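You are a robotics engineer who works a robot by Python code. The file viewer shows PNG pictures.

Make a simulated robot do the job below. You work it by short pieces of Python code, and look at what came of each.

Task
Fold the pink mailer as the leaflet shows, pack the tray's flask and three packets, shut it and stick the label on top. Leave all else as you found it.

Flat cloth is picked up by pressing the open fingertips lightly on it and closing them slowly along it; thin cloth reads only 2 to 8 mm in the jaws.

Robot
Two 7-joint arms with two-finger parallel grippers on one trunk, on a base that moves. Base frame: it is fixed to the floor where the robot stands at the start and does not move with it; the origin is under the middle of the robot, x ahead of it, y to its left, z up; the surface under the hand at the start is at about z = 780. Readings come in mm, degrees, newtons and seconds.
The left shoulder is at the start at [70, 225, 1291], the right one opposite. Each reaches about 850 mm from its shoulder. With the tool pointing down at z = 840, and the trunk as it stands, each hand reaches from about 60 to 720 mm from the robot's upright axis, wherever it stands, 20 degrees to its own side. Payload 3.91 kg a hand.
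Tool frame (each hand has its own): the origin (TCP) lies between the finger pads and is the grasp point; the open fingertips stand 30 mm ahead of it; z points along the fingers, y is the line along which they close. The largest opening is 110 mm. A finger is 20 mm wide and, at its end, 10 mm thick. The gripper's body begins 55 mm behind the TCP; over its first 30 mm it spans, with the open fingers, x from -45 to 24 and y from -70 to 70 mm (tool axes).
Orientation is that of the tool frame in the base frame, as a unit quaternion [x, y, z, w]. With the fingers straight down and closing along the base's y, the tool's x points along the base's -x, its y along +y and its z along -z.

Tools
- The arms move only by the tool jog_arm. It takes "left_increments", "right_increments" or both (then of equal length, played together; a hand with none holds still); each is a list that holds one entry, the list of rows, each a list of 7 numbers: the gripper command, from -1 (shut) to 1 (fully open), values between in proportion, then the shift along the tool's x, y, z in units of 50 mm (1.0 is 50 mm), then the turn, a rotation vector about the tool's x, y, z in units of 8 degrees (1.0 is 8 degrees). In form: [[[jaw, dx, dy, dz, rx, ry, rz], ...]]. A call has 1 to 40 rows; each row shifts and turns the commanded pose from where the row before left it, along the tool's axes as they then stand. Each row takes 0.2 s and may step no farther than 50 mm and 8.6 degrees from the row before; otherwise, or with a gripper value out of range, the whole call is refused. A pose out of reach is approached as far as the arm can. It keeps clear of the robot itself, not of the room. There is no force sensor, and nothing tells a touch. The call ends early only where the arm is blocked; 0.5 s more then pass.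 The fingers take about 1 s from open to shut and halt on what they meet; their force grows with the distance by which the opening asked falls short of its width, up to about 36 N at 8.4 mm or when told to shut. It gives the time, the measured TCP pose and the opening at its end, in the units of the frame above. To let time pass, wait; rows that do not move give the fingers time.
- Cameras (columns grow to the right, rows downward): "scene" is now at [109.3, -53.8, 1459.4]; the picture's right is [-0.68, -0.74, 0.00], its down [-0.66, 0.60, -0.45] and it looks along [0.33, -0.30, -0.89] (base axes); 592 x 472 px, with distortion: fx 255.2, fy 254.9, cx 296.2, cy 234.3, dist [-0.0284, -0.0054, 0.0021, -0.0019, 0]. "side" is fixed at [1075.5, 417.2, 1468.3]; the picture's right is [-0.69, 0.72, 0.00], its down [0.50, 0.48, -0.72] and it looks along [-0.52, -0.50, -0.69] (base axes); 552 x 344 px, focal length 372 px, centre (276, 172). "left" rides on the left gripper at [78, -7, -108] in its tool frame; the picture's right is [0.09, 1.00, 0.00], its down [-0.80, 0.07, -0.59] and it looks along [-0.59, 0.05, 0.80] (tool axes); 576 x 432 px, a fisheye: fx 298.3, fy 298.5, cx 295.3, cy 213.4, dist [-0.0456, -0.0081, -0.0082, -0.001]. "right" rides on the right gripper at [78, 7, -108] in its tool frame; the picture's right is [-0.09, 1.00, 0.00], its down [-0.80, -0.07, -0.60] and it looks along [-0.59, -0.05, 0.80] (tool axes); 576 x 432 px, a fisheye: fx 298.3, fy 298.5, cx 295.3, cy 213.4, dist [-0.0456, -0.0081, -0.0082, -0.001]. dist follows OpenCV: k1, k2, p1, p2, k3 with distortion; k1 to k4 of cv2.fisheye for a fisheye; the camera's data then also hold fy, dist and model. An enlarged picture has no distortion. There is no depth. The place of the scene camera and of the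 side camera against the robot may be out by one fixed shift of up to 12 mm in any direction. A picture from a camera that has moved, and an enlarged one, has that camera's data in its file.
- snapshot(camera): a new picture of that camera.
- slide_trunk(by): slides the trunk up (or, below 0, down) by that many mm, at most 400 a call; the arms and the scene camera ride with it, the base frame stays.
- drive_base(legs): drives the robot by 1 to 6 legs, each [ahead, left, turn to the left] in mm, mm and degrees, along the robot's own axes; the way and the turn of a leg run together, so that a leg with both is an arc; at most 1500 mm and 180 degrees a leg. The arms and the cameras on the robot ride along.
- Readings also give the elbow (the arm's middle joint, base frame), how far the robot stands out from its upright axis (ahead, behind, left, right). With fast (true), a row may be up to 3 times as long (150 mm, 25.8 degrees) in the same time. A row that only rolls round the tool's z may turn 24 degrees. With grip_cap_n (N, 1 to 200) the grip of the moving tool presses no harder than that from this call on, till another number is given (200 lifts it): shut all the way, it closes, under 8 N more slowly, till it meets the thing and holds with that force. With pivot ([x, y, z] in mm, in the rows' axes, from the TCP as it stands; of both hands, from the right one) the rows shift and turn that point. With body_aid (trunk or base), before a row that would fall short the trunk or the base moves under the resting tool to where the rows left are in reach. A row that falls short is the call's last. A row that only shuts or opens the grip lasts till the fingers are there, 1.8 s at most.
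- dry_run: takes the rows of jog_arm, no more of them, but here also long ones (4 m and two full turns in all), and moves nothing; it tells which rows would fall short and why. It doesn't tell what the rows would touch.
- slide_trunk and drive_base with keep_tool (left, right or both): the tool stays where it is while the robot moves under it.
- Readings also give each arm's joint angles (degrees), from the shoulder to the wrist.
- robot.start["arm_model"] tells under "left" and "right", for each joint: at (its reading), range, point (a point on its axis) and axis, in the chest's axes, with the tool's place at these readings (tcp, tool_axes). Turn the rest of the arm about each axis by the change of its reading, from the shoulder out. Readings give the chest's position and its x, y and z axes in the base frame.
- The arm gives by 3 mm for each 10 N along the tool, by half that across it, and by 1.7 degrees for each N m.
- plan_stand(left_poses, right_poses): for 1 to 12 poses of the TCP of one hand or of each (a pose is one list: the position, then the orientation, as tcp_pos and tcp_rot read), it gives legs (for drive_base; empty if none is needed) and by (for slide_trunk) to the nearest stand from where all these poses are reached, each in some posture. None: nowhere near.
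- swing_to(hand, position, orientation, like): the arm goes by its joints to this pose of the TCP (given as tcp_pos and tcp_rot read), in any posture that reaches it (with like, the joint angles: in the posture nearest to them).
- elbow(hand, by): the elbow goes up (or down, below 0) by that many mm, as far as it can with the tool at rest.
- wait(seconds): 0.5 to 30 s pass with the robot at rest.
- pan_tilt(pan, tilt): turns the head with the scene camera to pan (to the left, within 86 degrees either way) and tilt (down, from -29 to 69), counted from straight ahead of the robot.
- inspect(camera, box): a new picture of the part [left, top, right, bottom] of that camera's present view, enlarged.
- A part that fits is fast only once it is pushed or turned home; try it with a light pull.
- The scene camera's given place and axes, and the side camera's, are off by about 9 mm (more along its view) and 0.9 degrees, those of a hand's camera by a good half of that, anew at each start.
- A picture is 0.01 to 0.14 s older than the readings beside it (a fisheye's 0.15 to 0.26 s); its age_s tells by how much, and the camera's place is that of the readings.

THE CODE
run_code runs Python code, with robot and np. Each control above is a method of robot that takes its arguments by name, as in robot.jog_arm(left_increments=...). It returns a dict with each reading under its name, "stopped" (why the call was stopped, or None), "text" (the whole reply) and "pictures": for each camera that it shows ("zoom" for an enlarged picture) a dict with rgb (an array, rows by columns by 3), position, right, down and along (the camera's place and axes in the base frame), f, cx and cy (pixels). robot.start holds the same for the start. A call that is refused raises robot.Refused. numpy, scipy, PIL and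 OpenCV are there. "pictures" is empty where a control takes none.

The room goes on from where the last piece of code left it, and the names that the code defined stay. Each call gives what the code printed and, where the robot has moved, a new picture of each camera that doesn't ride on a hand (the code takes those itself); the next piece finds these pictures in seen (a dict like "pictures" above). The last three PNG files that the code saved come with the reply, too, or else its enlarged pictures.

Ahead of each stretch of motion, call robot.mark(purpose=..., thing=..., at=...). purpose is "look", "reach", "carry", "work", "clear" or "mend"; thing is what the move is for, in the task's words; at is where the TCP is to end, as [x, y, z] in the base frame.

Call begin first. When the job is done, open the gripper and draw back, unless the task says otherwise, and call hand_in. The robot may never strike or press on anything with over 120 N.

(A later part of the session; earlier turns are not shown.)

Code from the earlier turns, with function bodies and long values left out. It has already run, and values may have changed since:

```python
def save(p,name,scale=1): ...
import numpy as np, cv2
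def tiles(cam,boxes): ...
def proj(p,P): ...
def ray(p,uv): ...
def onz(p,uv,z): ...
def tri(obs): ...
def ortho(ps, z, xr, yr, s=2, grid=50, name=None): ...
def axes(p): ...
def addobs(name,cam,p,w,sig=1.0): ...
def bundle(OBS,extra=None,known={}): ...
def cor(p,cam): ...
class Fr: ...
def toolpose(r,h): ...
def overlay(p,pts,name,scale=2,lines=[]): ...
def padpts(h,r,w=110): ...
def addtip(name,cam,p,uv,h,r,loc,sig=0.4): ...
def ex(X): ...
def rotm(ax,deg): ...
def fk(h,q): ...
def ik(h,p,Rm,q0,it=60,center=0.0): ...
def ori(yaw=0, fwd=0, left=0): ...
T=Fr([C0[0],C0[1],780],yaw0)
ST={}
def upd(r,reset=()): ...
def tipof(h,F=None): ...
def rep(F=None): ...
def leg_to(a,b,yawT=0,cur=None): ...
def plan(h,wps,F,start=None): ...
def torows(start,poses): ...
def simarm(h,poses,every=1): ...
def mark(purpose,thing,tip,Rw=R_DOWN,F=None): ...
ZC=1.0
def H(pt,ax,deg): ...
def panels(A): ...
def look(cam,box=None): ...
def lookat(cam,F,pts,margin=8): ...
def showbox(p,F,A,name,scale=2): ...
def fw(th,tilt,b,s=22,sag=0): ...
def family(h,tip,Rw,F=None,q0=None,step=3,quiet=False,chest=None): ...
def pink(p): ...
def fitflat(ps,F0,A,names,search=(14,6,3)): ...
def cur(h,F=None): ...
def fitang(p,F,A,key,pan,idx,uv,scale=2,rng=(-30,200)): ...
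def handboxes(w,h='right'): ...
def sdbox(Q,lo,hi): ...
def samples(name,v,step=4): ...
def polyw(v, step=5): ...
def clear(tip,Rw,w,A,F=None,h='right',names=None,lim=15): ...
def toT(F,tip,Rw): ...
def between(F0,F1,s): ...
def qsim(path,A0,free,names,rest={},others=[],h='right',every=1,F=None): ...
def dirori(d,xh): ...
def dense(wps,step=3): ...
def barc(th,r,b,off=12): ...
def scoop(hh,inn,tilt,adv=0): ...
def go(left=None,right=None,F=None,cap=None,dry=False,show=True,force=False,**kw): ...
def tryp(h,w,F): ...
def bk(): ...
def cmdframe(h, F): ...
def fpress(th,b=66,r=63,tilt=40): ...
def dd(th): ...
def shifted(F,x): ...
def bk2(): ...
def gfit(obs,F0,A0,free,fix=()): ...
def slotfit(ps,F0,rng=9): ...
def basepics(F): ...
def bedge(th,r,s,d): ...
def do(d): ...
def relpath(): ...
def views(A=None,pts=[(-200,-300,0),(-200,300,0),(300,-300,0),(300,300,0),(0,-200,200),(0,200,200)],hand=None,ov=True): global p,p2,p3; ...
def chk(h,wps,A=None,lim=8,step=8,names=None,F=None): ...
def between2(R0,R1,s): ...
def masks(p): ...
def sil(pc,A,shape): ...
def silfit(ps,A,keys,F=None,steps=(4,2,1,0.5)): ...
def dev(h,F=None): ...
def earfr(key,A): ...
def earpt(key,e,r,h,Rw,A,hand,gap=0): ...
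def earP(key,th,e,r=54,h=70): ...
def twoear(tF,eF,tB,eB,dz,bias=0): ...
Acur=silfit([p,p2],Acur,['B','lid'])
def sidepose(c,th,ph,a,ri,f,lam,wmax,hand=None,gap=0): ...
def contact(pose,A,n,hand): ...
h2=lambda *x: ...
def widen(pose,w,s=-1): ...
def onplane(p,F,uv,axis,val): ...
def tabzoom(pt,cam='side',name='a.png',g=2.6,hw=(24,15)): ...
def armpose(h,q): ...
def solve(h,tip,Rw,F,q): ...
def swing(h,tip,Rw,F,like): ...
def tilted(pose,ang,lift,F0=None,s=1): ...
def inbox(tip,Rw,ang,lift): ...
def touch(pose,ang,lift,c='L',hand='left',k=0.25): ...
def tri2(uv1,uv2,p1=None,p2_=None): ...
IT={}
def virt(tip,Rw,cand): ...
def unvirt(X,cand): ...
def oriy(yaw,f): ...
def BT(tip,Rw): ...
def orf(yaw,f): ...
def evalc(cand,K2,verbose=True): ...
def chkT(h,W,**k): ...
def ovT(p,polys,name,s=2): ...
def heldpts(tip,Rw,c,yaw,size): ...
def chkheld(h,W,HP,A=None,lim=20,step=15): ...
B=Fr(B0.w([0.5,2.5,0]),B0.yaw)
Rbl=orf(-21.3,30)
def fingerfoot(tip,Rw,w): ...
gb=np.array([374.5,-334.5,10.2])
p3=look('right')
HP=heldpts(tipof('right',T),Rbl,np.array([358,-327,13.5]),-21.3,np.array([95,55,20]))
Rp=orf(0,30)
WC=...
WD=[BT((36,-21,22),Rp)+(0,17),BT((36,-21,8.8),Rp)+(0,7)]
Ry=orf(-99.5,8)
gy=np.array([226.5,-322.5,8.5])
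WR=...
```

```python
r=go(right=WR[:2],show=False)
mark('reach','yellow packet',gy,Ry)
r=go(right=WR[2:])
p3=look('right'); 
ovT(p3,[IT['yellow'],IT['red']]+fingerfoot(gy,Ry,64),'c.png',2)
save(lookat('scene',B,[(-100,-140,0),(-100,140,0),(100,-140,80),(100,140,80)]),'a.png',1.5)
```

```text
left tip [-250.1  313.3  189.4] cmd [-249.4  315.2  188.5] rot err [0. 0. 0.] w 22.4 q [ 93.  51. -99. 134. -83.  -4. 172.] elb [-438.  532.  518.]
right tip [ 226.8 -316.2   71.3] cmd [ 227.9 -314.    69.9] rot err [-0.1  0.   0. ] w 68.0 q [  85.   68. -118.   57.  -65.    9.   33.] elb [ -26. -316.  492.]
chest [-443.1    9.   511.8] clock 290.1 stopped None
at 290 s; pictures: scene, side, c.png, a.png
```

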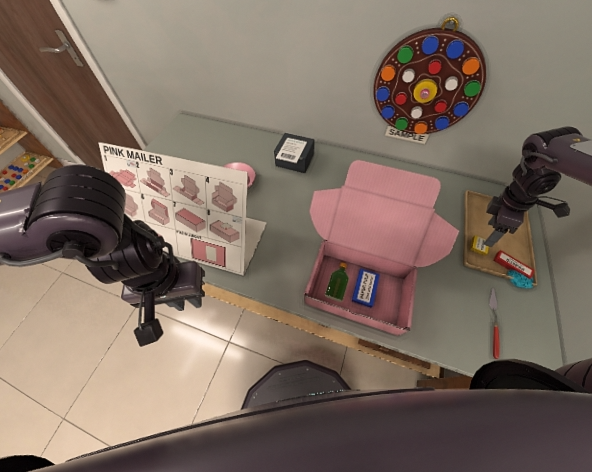

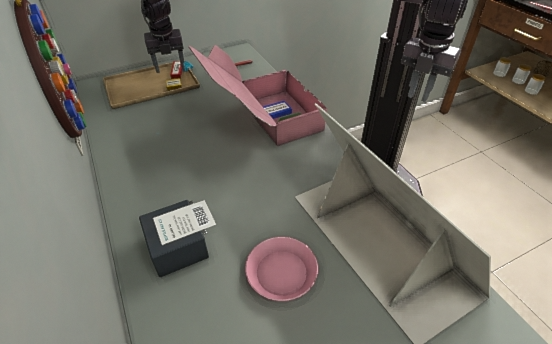

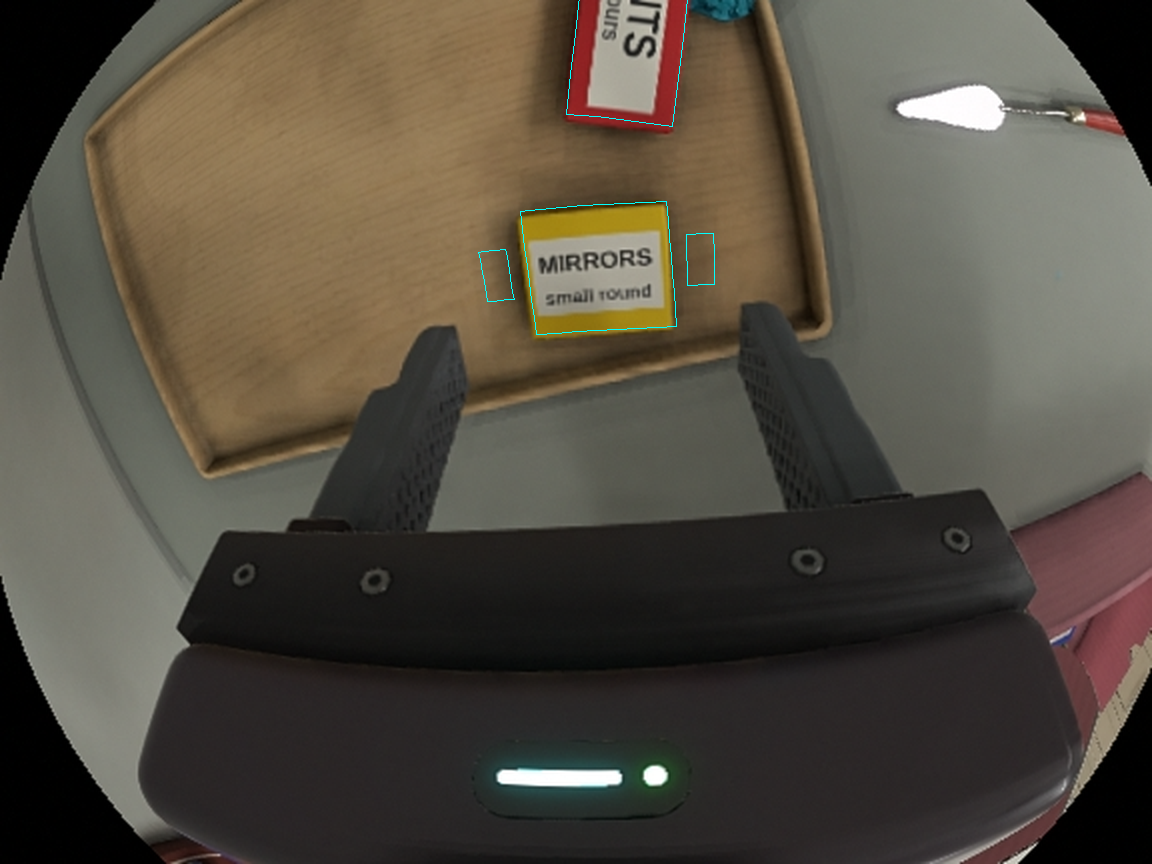

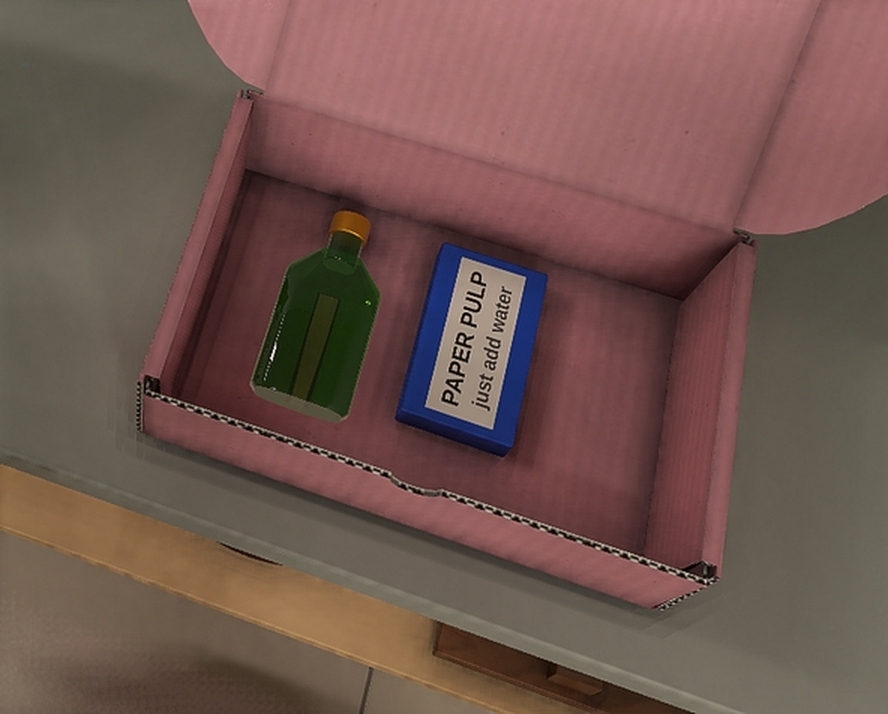

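```python
py=p3
YP=np.array([onplane(p3,T,h2(*u),2,22) for u in[(517,215),(667,204),(677,328),(533,338)]]); print(YP,YP.mean(0))
pb=lookat('scene',B,[(-100,-140,0),(-100,140,0),(100,-140,80),(100,140,80)])
print('blue in box',[onplane(pb,B,np.array(u)/1.5,2,22).round(0) for u in[(443,243),(548,273),(513,444),(398,410)]])
gy=np.array([226.8,-322.0,8.2])
r=go(right=[(gy-Ry[:,2]*22,Ry,64,20),(gy,Ry,63,11)],cap=12,show=False); print(tipof('right',T))
r=go(right=[(gy,Ry,0,-1)],cap=12)
p3=look('right'); save(p3,'c.png',1.5)
HP=heldpts(tipof('right',T),Ry,np.r_[YP.mean(0)[:2],13],-9.5,np.array([50,45,20]))
Rp=orf(-90,8)
WC=[(gy+[-2,0,22],Ry,0,11),(gy+[-35,10,75],Ry,0,30),((50,-285,115),orf(-94,8),0,42),BT((8,-190,118),Rp)+(0,40),BT((10,-105,112),Rp)+(0,35),BT((12,-80,95),Rp)+(0,22),BT((12,-78,65),Rp)+(0,18)]
WD=[BT((12,-78,22),Rp)+(0,17),BT((12,-78,7),Rp)+(0,7)]
chkT('right',[w[:2]+(50,) for w in WC+WD],lim=14,step=20); chkheld('right',WC+WD,HP,lim=16)
_=go(right=WC+WD,dry=True)
```

```text
[[ 246.8 -349.7   22. ]
 [ 198.2 -341.    22. ]
 [ 204.4 -297.5   22. ]
 [ 254.1 -306.1   22. ]] [ 225.9 -323.6   22. ]
blue in box [array([60.,  7., 22.]), array([ 62., -47.,  22.]), array([-31., -48.,  22.]), array([-34.,   8.,  22.])]
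[ 225.2 -323.6    9.5]
left tip [-250.3  313.3  189.5] cmd [-249.4  315.2  188.5] rot err [0. 0. 0.] w 22.4 q [ 93.  51. -99. 134. -83.  -4. 173.] elb [-438.  532.  518.]
right tip [ 227.4 -324.8    8.5] cmd [ 226.8 -322.     8.2] rot err [-0.1  0.1  0.4] w 49.2 q [  73.   61. -118.   47.  -56.   14.   34.] elb [ -14. -290.  455.]
chest [-443.4    9.1  511.8] clock 293.8 stopped None
right [ 12. -78.   7.] 50 {'base': '3 tip+', 'B': '11 rail', 'lid': '11 rail', 'z': '6 tip+'}
27 rows; every row is in reach
right max ik err 0.0 end q [  77.   57. -120.  111.  -62.  -22.   83.] elb [  -4. -272.  463.]
at 294 s; pictures: scene, side, c.png
```

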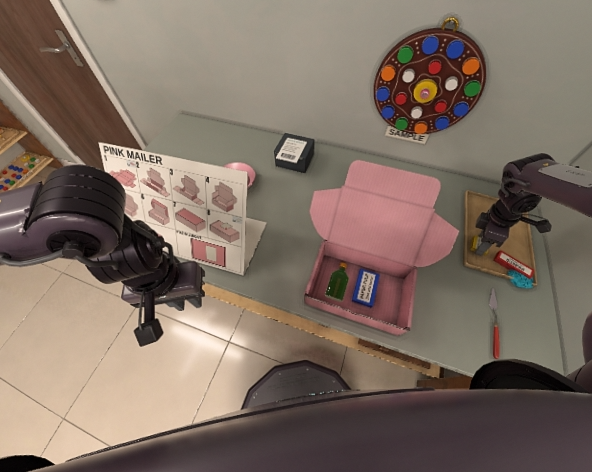

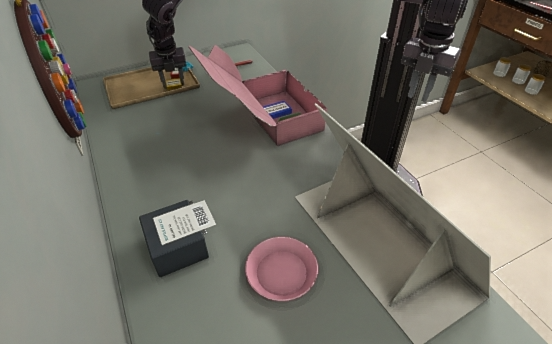

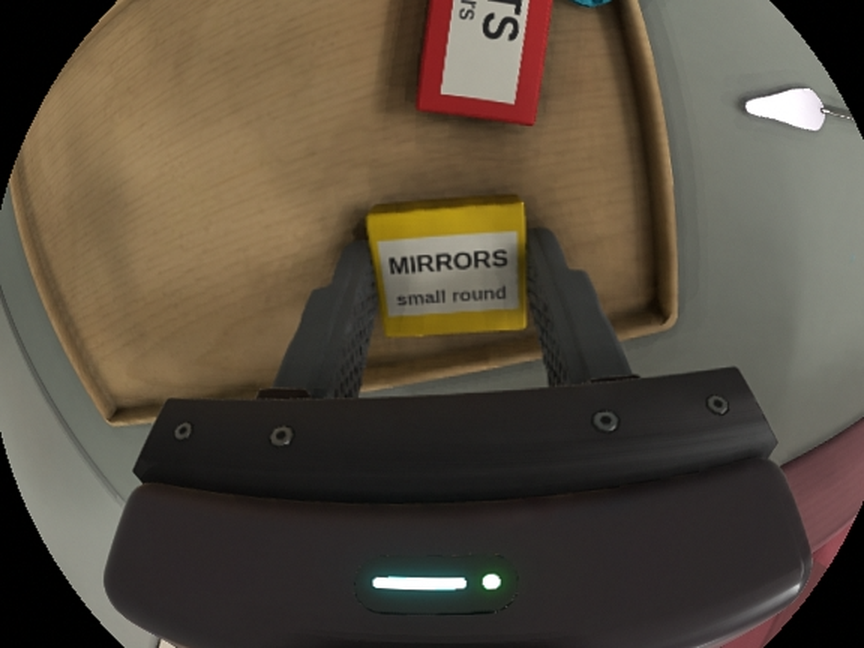

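```python
WC[-1]=BT((10,-77,65),Rp)+(0,18)
WD=[BT((10,-76.5,22),Rp)+(0,17),BT((10,-76.5,6.8),Rp)+(0,7)]
mark('carry','yellow packet',*WD[-1][:2])
r=go(right=WC+WD,cap=12,show=False); print(tipof('right',B),ST['right_grip_width'])
p3=look('right'); showbox(p3,B,Acur,'c.png',1.5)
Rr=orf(-110.5,10); ur=np.array([np.cos(np.radians(69.5)),np.sin(np.radians(69.5)),0])
RP=np.array([onplane(py,T,h2(*u),2,23) for u in[(567,114),(671,125)]]); print(RP)
gr=np.array([196.5,-399,8.5])
WR=[BT((10,-76.5,45),Rp)+(62,20),BT((9,-85,102),Rp)+(62,30),BT((8,-200,118),orf(-95,8))+(58,40),((85,-310,115),orf(-103,9),54,40),(gr-Rr[:,2]*62,Rr,52,35)]
chkT('right',WR,lim=10,step=20)
_=go(right=WR+[(gr,Rr,48,15)],dry=True)
```

```text
[  9.8 -76.5   6.2] 49.3
[[ 221.9 -378.3   23. ]
 [ 190.7 -366.9   23. ]]
22 rows; every row is in reach
right max ik err 0.0 end q [  71.   66. -119.   44.  -55.   18.   39.] elb [ -30. -312.  457.]
at 300 s; pictures: scene, side, c.png
```

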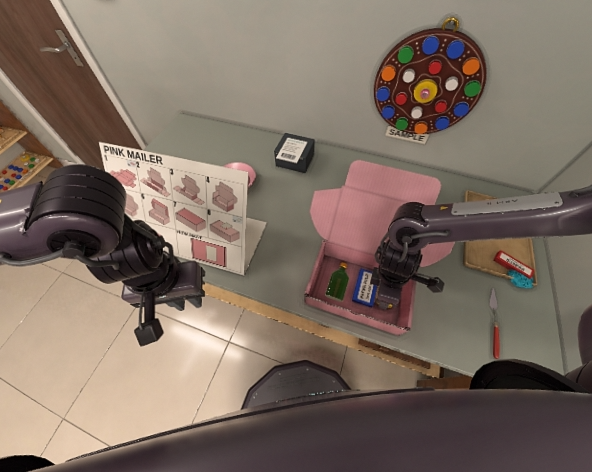

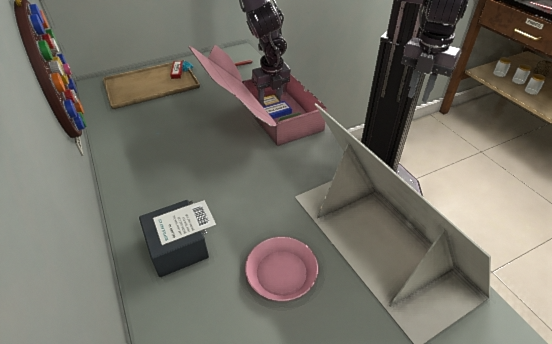

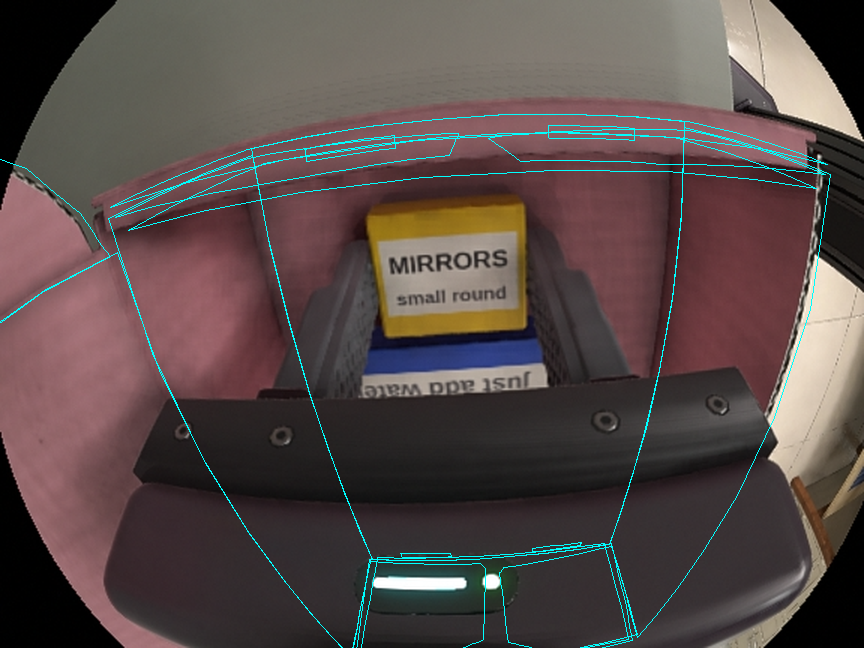

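```python
mark('clear','yellow packet',*WR[1][:2])
r=go(right=[BT((10,-76.5,6.8),Rp)+(62,-1)],show=False)
r=go(right=WR[:2],show=False)
mark('reach','red packet',gr,Rr)
r=go(right=WR[2:])
p3=look('right'); pr=p3
ovT(p3,[IT['red']]+fingerfoot(gr,Rr,48),'c.png',2)
pb=lookat('scene',B,[(-100,-140,0),(-100,140,0),(100,-140,80),(100,140,80)]); save(pb,'a.png',1.5)
```

```text
left tip [-250.4  315.1  190.2] cmd [-249.4  315.2  188.5] rot err [0.  0.  0.1] w 22.4 q [ 92.  51. -99. 134. -83.  -4. 172.] elb [-438.  530.  520.]
right tip [ 202.3 -388.5   71.5] cmd [ 200.3 -388.9   69.6] rot err [ 0.1 -0.4  0.1] w 57.0 q [  83.   73. -118.   54.  -65.   10.   36.] elb [ -45. -344.  494.]
chest [-445.4    7.6  514.2] clock 305.5 stopped None
at 306 s; pictures: scene, side, c.png, a.png
```

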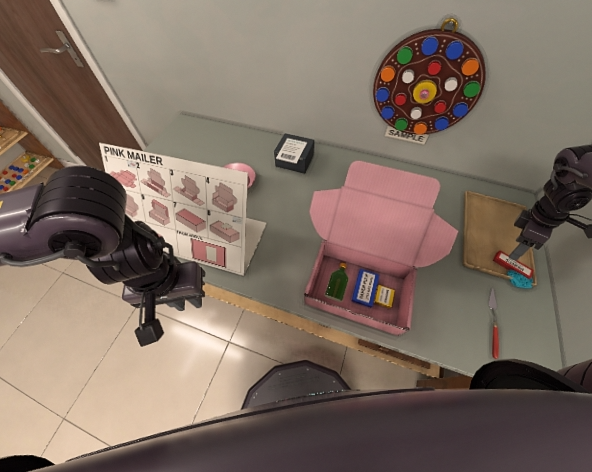

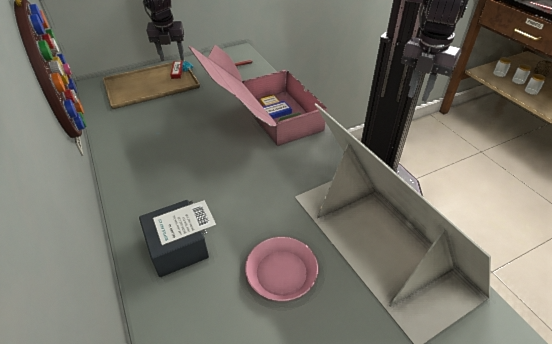

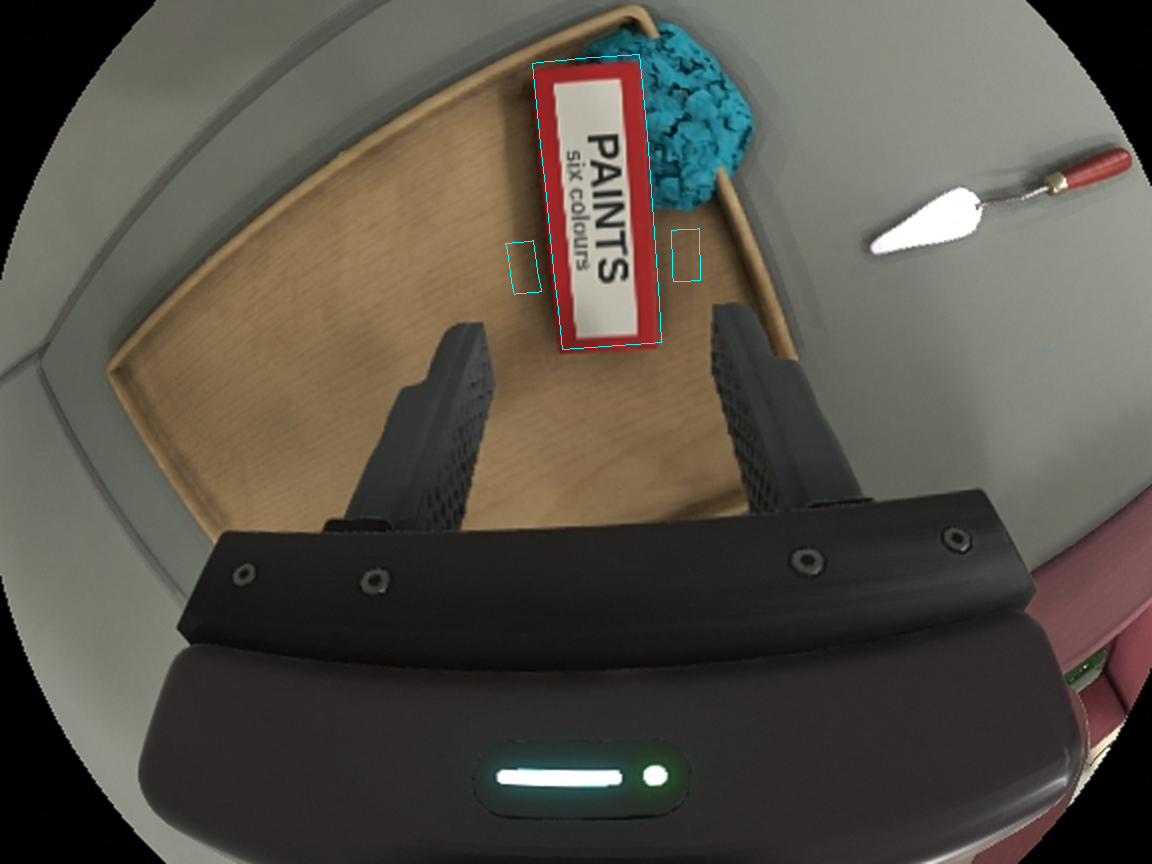

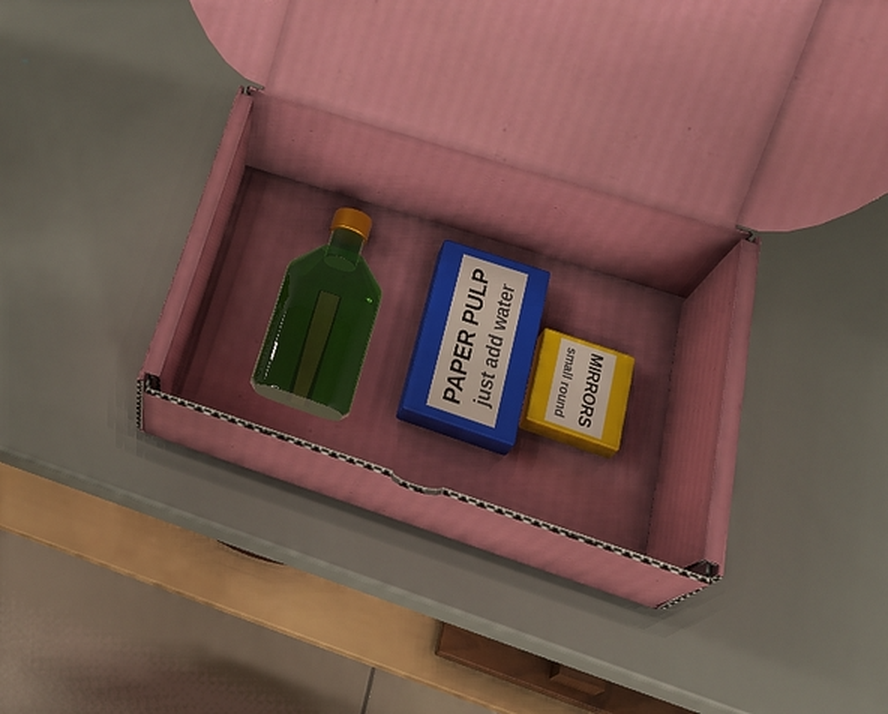

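```python
gr=np.array([194.6,-400.5,8.8])
r=go(right=[(gr-Rr[:,2]*22,Rr,48,20),(gr,Rr,47,11)],cap=16,show=False); print(tipof('right',T))
r=go(right=[(gr,Rr,0,-1)],cap=16)
p3=look('right'); save(p3,'c.png',1.5)
HP=heldpts(tipof('right',T),Rr,np.array([188.6,-419,13]),69.5,np.array([101,35,20]))
Rp=orf(0,10)
WC=[(gr+[1,2,24],Rr,0,10),(gr+[-20,15,80],Rr,0,28),((45,-320,118),orf(-65,10),0,40),BT((-5,-205,122),orf(-28,10))+(0,40),BT((-8,-50,118),Rp)+(0,40),BT((-5,-23,98),Rp)+(0,22),BT((-4,-20,68),Rp)+(0,18)]
WD=[BT((-4,-20,40),Rp)+(0,15),BT((-4,-20,27.3),Rp)+(0,6)]
chkT('right',[w[:2]+(35,) for w in WC+WD],lim=14,step=20); chkheld('right',WC+WD,HP,lim=16)
_=go(right=WC+WD,dry=True)
```

```text
[ 195.8 -399.8    8.8]
left tip [-250.4  315.2  190.1] cmd [-249.4  315.2  188.5] rot err [0. 0. 0.] w 22.4 q [ 92.  51. -99. 134. -83.  -4. 172.] elb [-438.  530.  520.]
right tip [ 195.6 -399.8    8.3] cmd [ 194.6 -400.5    8.8] rot err [-0.2  0.1 -0. ] w 34.2 q [  70.   66. -118.   44.  -55.   16.   38.] elb [ -30. -314.  457.]
chest [-445.2    7.8  514.2] clock 308.4 stopped None
held [ -4. -20.  68.] {'B': 15}
held [ -4. -20.  54.] {'B': 14}
held [ -4. -20.  40.] {'B': 14}
held [ -4. -20.  27.] {'B': 13}
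31 rows; every row is in reach
right max ik err 0.0 end q [  76.   55. -118.  120.  -58.  -36.    0.] elb [  -3. -263.  459.]
at 308 s; pictures: scene, side, c.png
```

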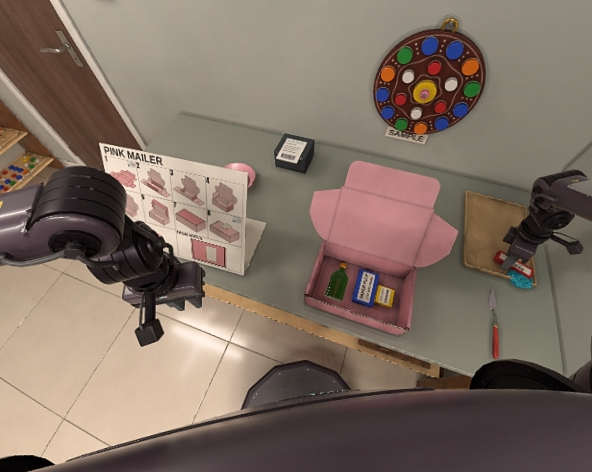

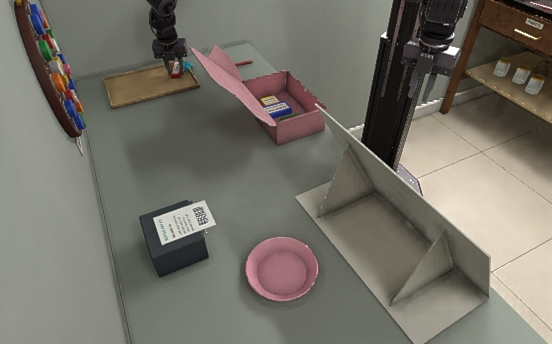

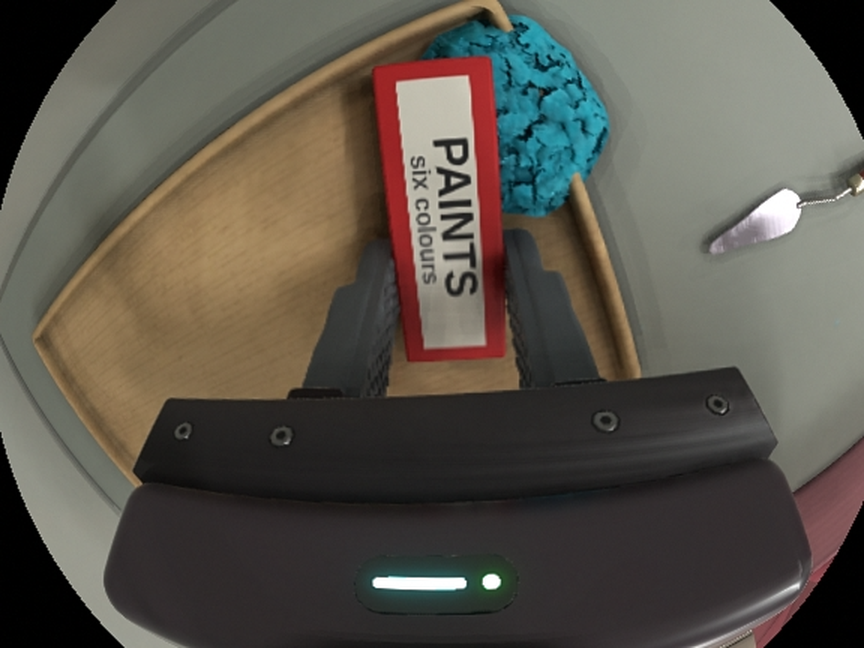

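```python
mark('carry','red packet',*WD[-1][:2])
r=go(right=WC,cap=16)
print(tipof('right',B))
views(hand='right',ov=False,pts=[(-120,-200,0),(-120,200,0),(150,-200,200),(150,200,200)])
save(lookat('side',B,[(-60,-80,20),(80,40,20),(-60,-80,130),(80,40,130)]),'a.png',2)
```

```text
left tip [-250.4  314.8  189.3] cmd [-249.4  315.2  188.5] rot err [0. 0. 0.] w 22.4 q [ 92.  51. -99. 134. -83.  -4. 172.] elb [-439.  533.  521.]
right tip [-42.1 -21.7  67.5] cmd [-42.5 -20.5  68. ] rot err [-0.1 -0.2 -0. ] w 34.2 q [  82.   57. -118.  126.  -64.  -34.    6.] elb [  -4. -270.  479.]
chest [-444.6   10.7  513.3] clock 314.0 stopped None
[ -3.6 -21.2  67.5]
at 314 s; pictures: scene, side, b.png, c.png, a.png
```

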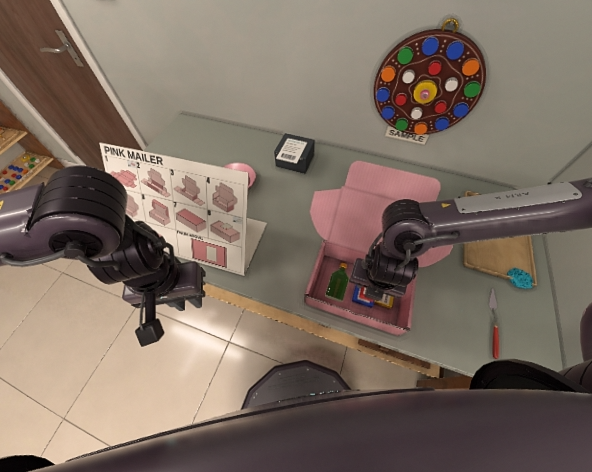

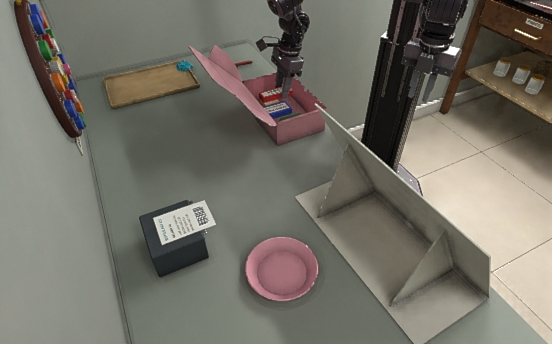

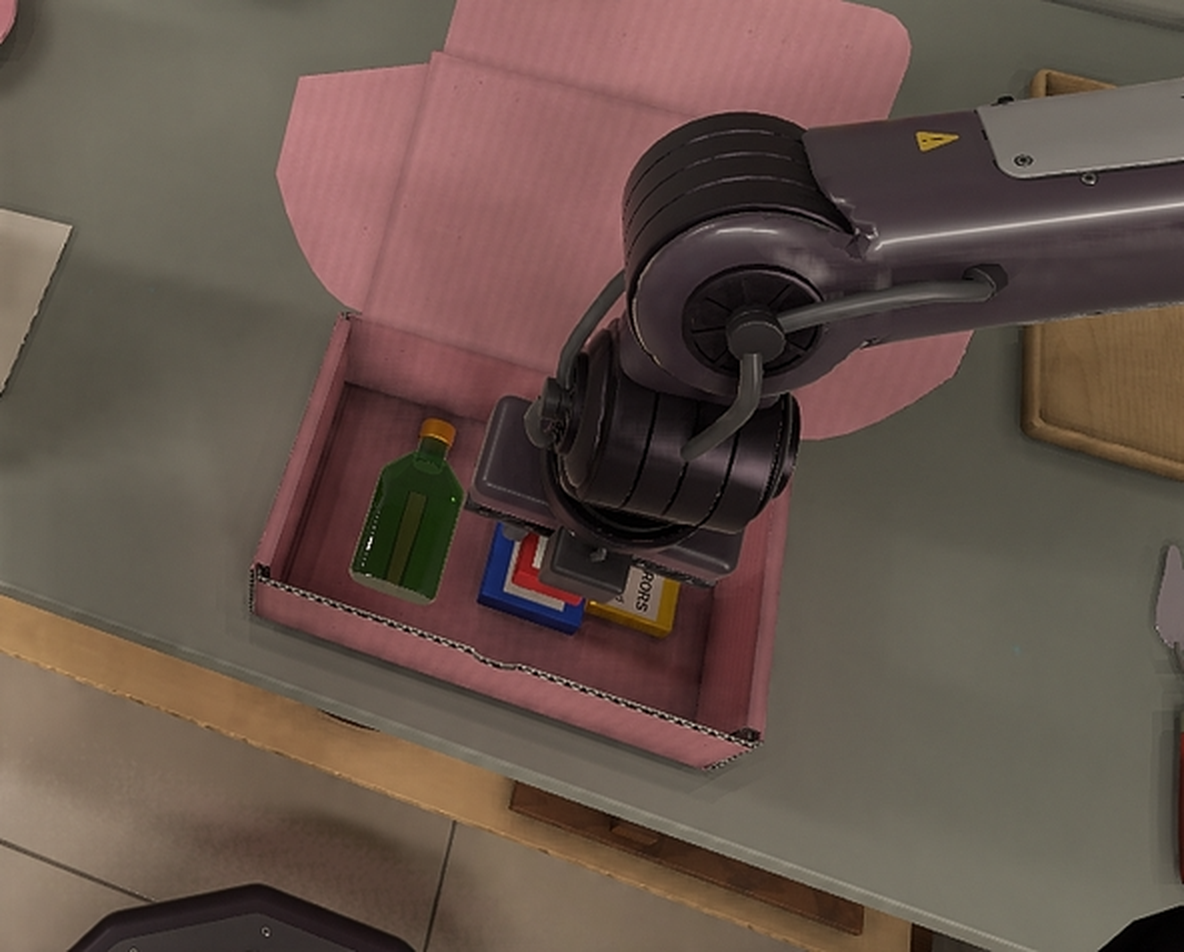

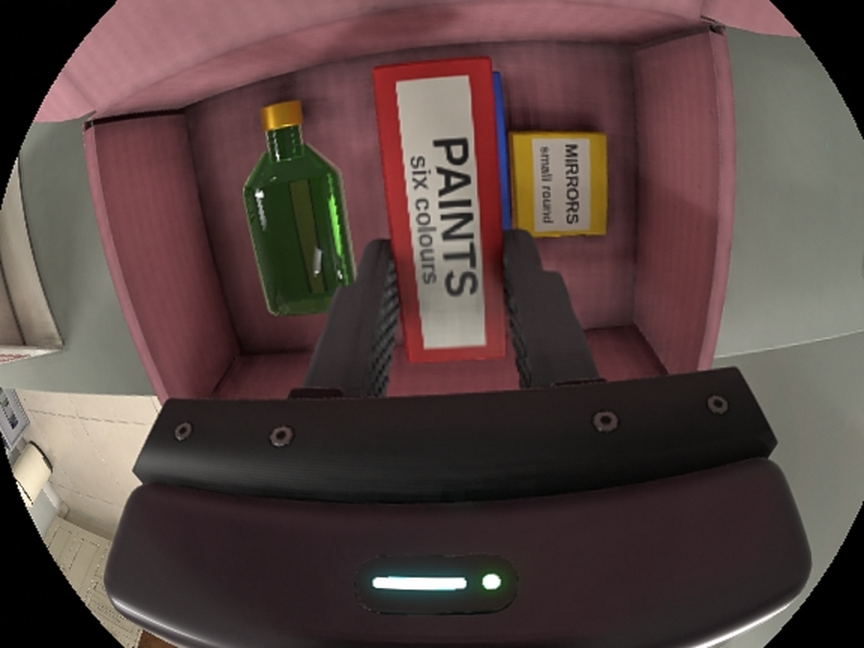

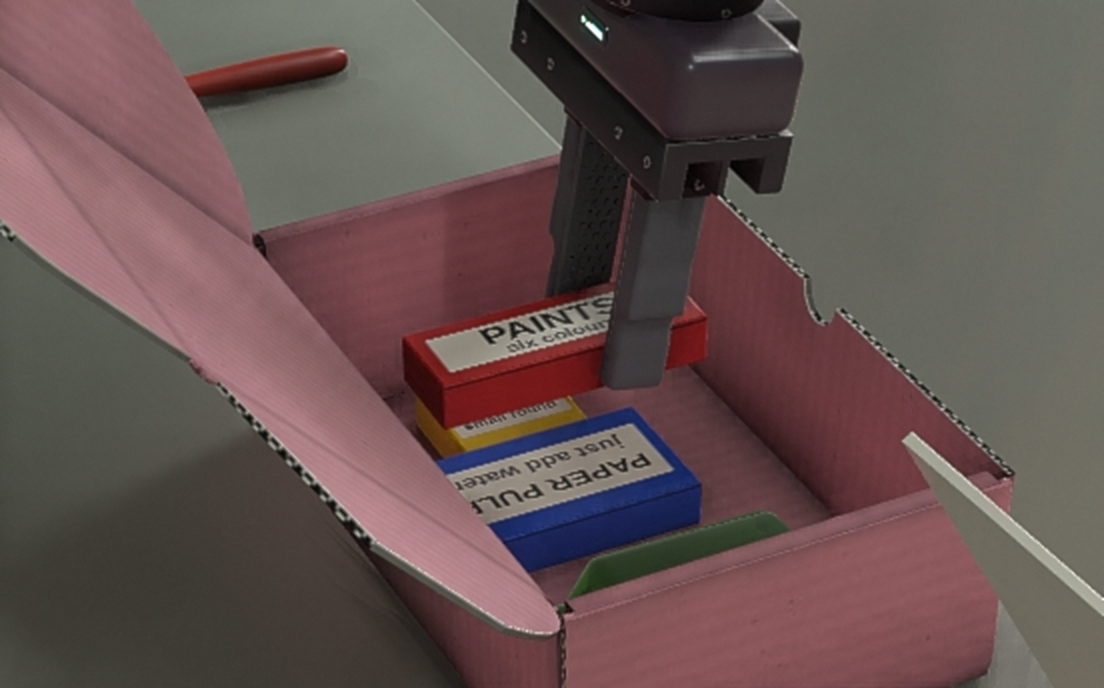

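```python
ps_=lookat('side',B,[(-60,-80,20),(80,40,20),(-60,-80,130),(80,40,130)])
for u1,u2 in[((634,409),(515,442)),((701,484),(400,408))]:
    X,e=tri([(ps_,h2(*u1)),(pb,np.array(u2)/1.5)]); print(B.l(X),e)
X=onplane(ps_,B,h2(701,484),1,8); print(X, onplane(ps_,B,h2(700,522),1,8))
```

```text
[-30.7 -47.6  19.9] [0.9, 0.9]
[-31.9   6.7  19.6] [0.9, 0.9]
[-30.3   8.   21.3] [-30.3   8.    5.1]
at 314 s; pictures: 843_zoom.png
```

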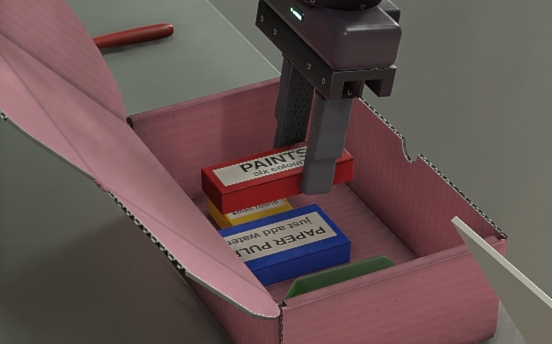

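```python
WD=[BT((-4,-19.5,38),Rp)+(0,15),BT((-4,-19.5,23.7),Rp)+(0,7)]
r=go(right=WD,cap=16,show=False); print(tipof('right',B),ST['right_grip_width'])
mark('clear','red packet',*BT((-10,-30,100),Rp))
r=go(right=[BT((-4,-19.5,23.7),Rp)+(48,-1)],show=False); print(tipof('right',B),ST['right_grip_width'])
save(lookat('side',B,[(-60,-80,20),(80,40,20),(-60,-80,130),(80,40,130)]),'a.png',2)
p3=look('right'); save(p3,'c.png',1.5)
# leaflet again from this stand
pl=lookat('scene',T,[(-104,313,0),(48,321,267),(-104,700,0),(48,700,267)],4); save(pl,'b.png',2)
```

```text
[ -3.5 -19.9  24.9] 34.2
[ -3.7 -21.1  22.8] 48.2
at 316 s; pictures: scene, side, a.png, c.png, b.png
```

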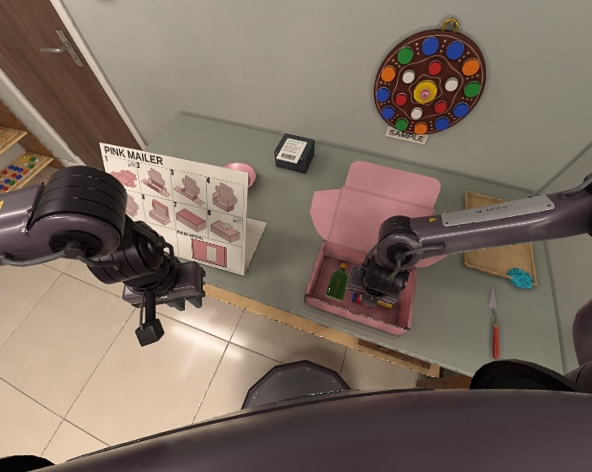

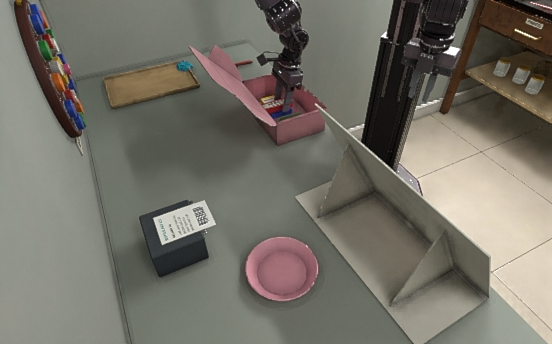

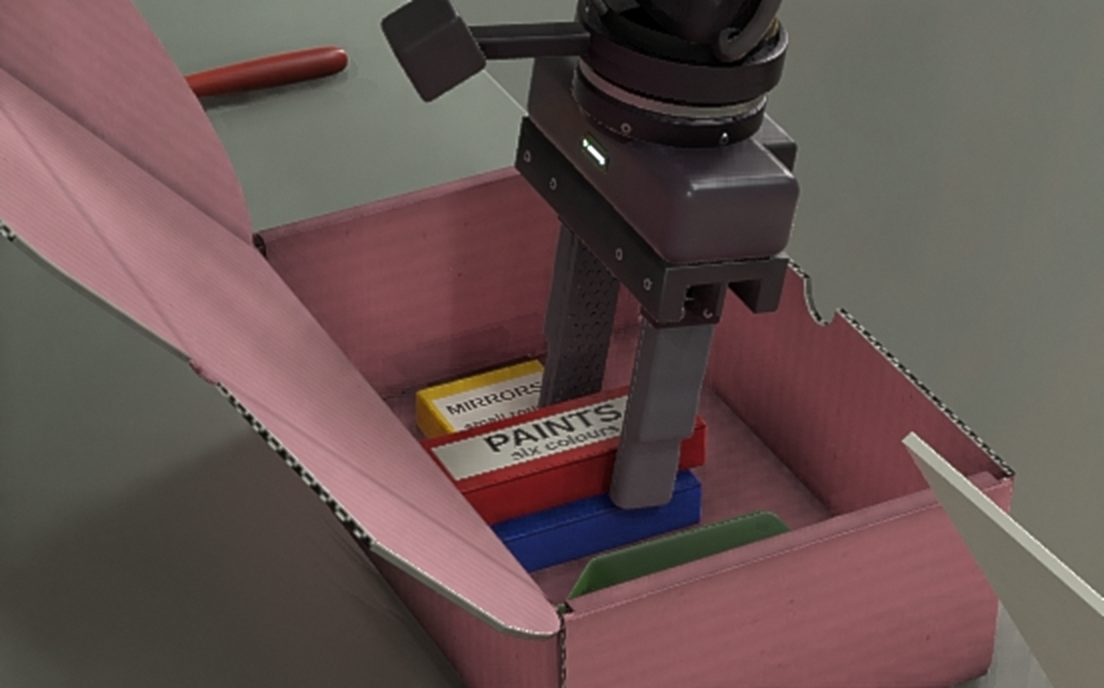

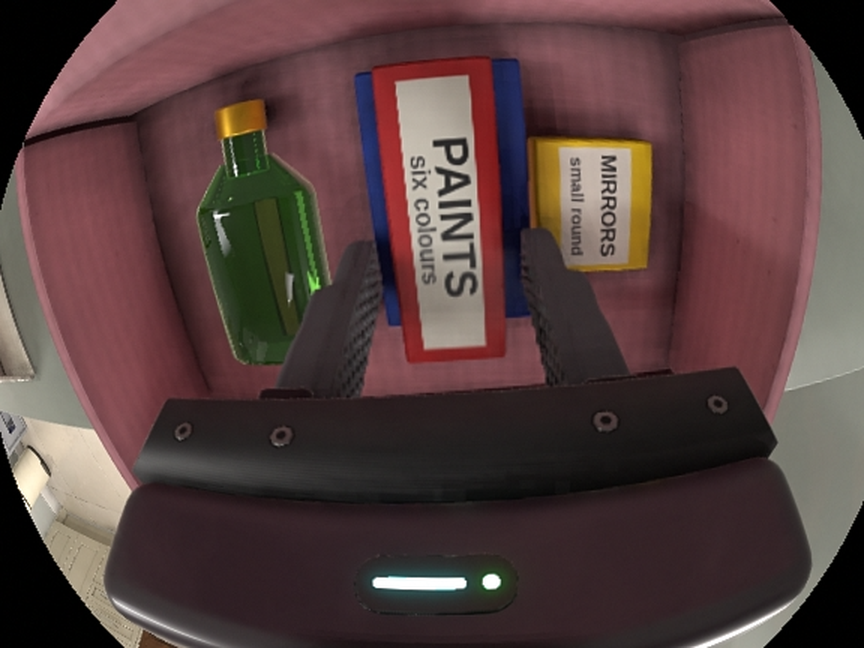

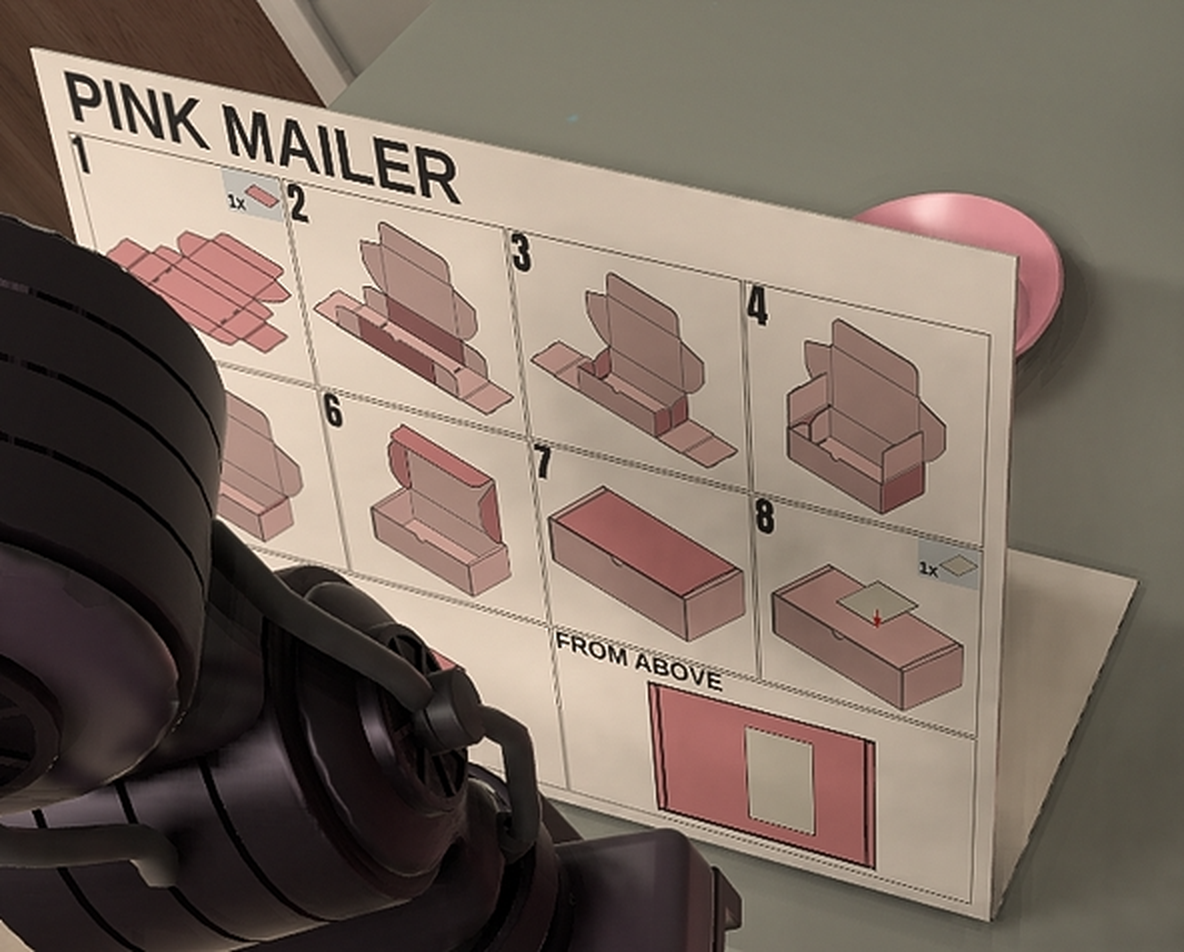

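```python
def frames(A):
    g=lambda k:A.get(k,0)
    MB=H((79,0,ZC),(0,-1,0),g('B')); ML=MB@H((156.5,0,ZC),(0,-1,0),g('lid'))
    return {'lid':ML,'tuck':ML@H((311,0,ZC),(0,-1,0),g('tuck')),'wL':ML@H((0,115,ZC),(1,0,0),g('wL')),'wR':ML@H((0,-115,ZC),(-1,0,0),g('wR'))}
def AA(e=None,**k):
    A=dict(Acur); A.update(k)
    if e is not None: A['lid']=180-A['B']-e
    return A
def wingpose(c,A,s=106,d=41,phi=33,back=0,off=0):
    sg=1 if c=='L' else -1; M=frames(A)['w'+c]; f=np.radians(phi)
    dv=np.array([np.cos(f),sg*np.sin(f),0]); xh=np.array([np.sin(f),-sg*np.cos(f),0])
    tip=np.array([156.5+s,sg*(115+d),ZC+off])+back*dv
    return (M@np.r_[tip,1])[:3],M[:3,:3]@dirori(dv,xh)
def fam(h,tip,Rw,F=B,cand=None,q0=None,n=4):
    t,Rv=T.l(F.w(tip)),T.R.T@F.R@Rw
    if cand is not None: t,Rv=virt(t,Rv,cand)
    out=family(h,t,Rv,T,q0=q0,quiet=True)
    print('   ',h,np.round(tip),len(out))
    for x in out[::max(1,len(out)//n)]: print('       ',x[1].round(0),'elb',(x[2][3] if cand is None else unvirt(x[2][3],cand)).round(0))
    return out
x,y,hd=ST['robot x, y, heading']; C0=T.l([x,y,780]); h0=hd-T.yaw; print(C0,h0)
for nm,A in[('start',AA(133)),('up',AA(97)),('folded',AA(90,wR=92,wL=92)),('end',AA(47,wR=92,wL=92))]:
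    print(nm)
    fam('right',*wingpose('R',A))
    if nm!='start': fam('left',*wingpose('L',A),q0=[70,30,-100,70,-60,10,0])
```

```text
[-448.    7.    0.] 30.544114092192654
start
    right [ 140. -151.  170.] 20
        [ 118.   76. -145.   81.  -67.   48. -105.] elb [ -58. -353.  539.]
        [ 107.   78. -130.   79.  -72.   45. -109.] elb [ -60. -356.  525.]
        [  97.   79. -118.   78.  -76.   42. -110.] elb [ -61. -358.  515.]
        [  80.   79.  -97.   77.  -81.   38. -113.] elb [ -63. -359.  499.]
up
    right [  75. -151.  186.] 58
        [ 135.  132. -127.  124.  -82.   -4. -118.] elb [-264. -412.  372.]
        [  95.  119. -109.  127.  -54.    6. -111.] elb [-249. -446.  498.]
        [  49.  118.  -80.  128.  -30.   12. -103.] elb [-214. -429.  598.]
        [  8. 127. -58. 129.  -3.  14. -93.] elb [-158. -368.  681.]
        [-28. 145. -51. 128.  33.  11. -80.] elb [ -77. -243.  719.]
    left [ 93. 156. 184.] 35
        [ 104.  -10. -146.   59.    2.   58.  -93.] elb [-223.  334.  566.]
        [ 100.   -7. -135.   57.  -22.   57. -111.] elb [-224.  344.  552.]
        [  95.   -7. -122.   51.  -47.   53. -131.] elb [-221.  344.  526.]
        [  89.  -10. -109.   40.  -66.   46. -149.] elb [-217.  331.  500.]
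        [  84.  -15.  -97.   26.  -81.   35. -164.] elb [-211.  303.  480.]
folded
    right [  41. -114.  184.] 0
    left [ 41. 114. 184.] 34
        [ 127.  -22. -133.  104.  -30.  -11.    6.] elb [-246.  245.  667.]
        [ 112.  -10. -122.  103.  -46.  -19.   -8.] elb [-231.  320.  612.]
        [  91.    0. -104.  100.  -64.  -33.  -23.] elb [-235.  377.  512.]
        [ 75.   3. -90.  98. -73. -44. -33.] elb [-251.  386.  437.]
        [ 58.   3. -73.  96. -83. -58. -44.] elb [-279.  366.  357.]
end
    right [ -20. -114.  128.] 0
    left [-20. 114. 128.] 15
        [  87.  -20. -147.  106.  -35.  -92.    0.] elb [-208.  282.  479.]
        [  84.  -20. -144.  104.  -48.  -93.    9.] elb [-209.  282.  469.]
        [  82.  -20. -143.  103.  -57.  -93.   16.] elb [-210.  282.  460.]
        [  80.  -20. -142.  102.  -66.  -94.   23.] elb [-212.  281.  449.]
        [  78.  -19. -140.  100.  -75.  -95.   30.] elb [-215.  281.  437.]
at 316 s; pictures: none, as the robot has not moved
```

```python
def famN(h,tip,Rw,cand,F=B,seeds=None):
    t,Rv=virt(T.l(F.w(tip)),T.R.T@F.R@Rw,cand); best=[]
    for q0 in seeds or [[70,30,-100,90,-60,0,0],[20,30,-10,90,0,-60,0],[80,60,-110,110,-40,-40,0]]:
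        out=family(h,t,Rv,T,q0=q0,quiet=True)
        out=[x for x in out if h=='left' or unvirt(x[2][3],cand)[1]>-475]
        if len(out)>len(best): best=out
    return best
KP=[('R0','right')+wingpose('R',AA(133)),('R1','right')+wingpose('R',AA(95)),('R2','right')+wingpose('R',AA(90,wR=92)),('R3','right')+wingpose('R',AA(68,wR=92)),('R4','right')+wingpose('R',AA(47,wR=92)),
    ('L1','left')+wingpose('L',AA(95)),('L2','left')+wingpose('L',AA(90,wL=92)),('L3','left')+wingpose('L',AA(68,wL=92)),('L4','left')+wingpose('L',AA(47,wL=92))]
import time; t0=time.time()
for cand in[(-448,7,30.5,140),(-520,20,15,0),(-520,20,15,100),(-520,40,0,0),(-520,40,0,100),(-570,40,0,0)]:
    print(cand,{k:len(famN(h,t,Rw,cand)) for k,h,t,Rw in KP},round(time.time()-t0))
```

```text
(-448, 7, 30.5, 140) {'R0': 33, 'R1': 60, 'R2': 74, 'R3': 29, 'R4': 27, 'L1': 19, 'L2': 59, 'L3': 50, 'L4': 36} 8
(-520, 20, 15, 0) {'R0': 8, 'R1': 51, 'R2': 32, 'R3': 32, 'R4': 20, 'L1': 36, 'L2': 40, 'L3': 71, 'L4': 23} 15
(-520, 20, 15, 100) {'R0': 42, 'R1': 55, 'R2': 76, 'R3': 50, 'R4': 29, 'L1': 29, 'L2': 68, 'L3': 63, 'L4': 39} 24
(-520, 40, 0, 0) {'R0': 19, 'R1': 40, 'R2': 34, 'R3': 70, 'R4': 26, 'L1': 35, 'L2': 41, 'L3': 88, 'L4': 23} 32
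(-520, 40, 0, 100) {'R0': 0, 'R1': 49, 'R2': 70, 'R3': 50, 'R4': 35, 'L1': 57, 'L2': 73, 'L3': 78, 'L4': 28} 41
(-570, 40, 0, 0) {'R0': 0, 'R1': 40, 'R2': 40, 'R3': 62, 'R4': 34, 'L1': 42, 'L2': 39, 'L3': 73, 'L4': 23} 50
at 316 s; pictures: none, as the robot has not moved
```

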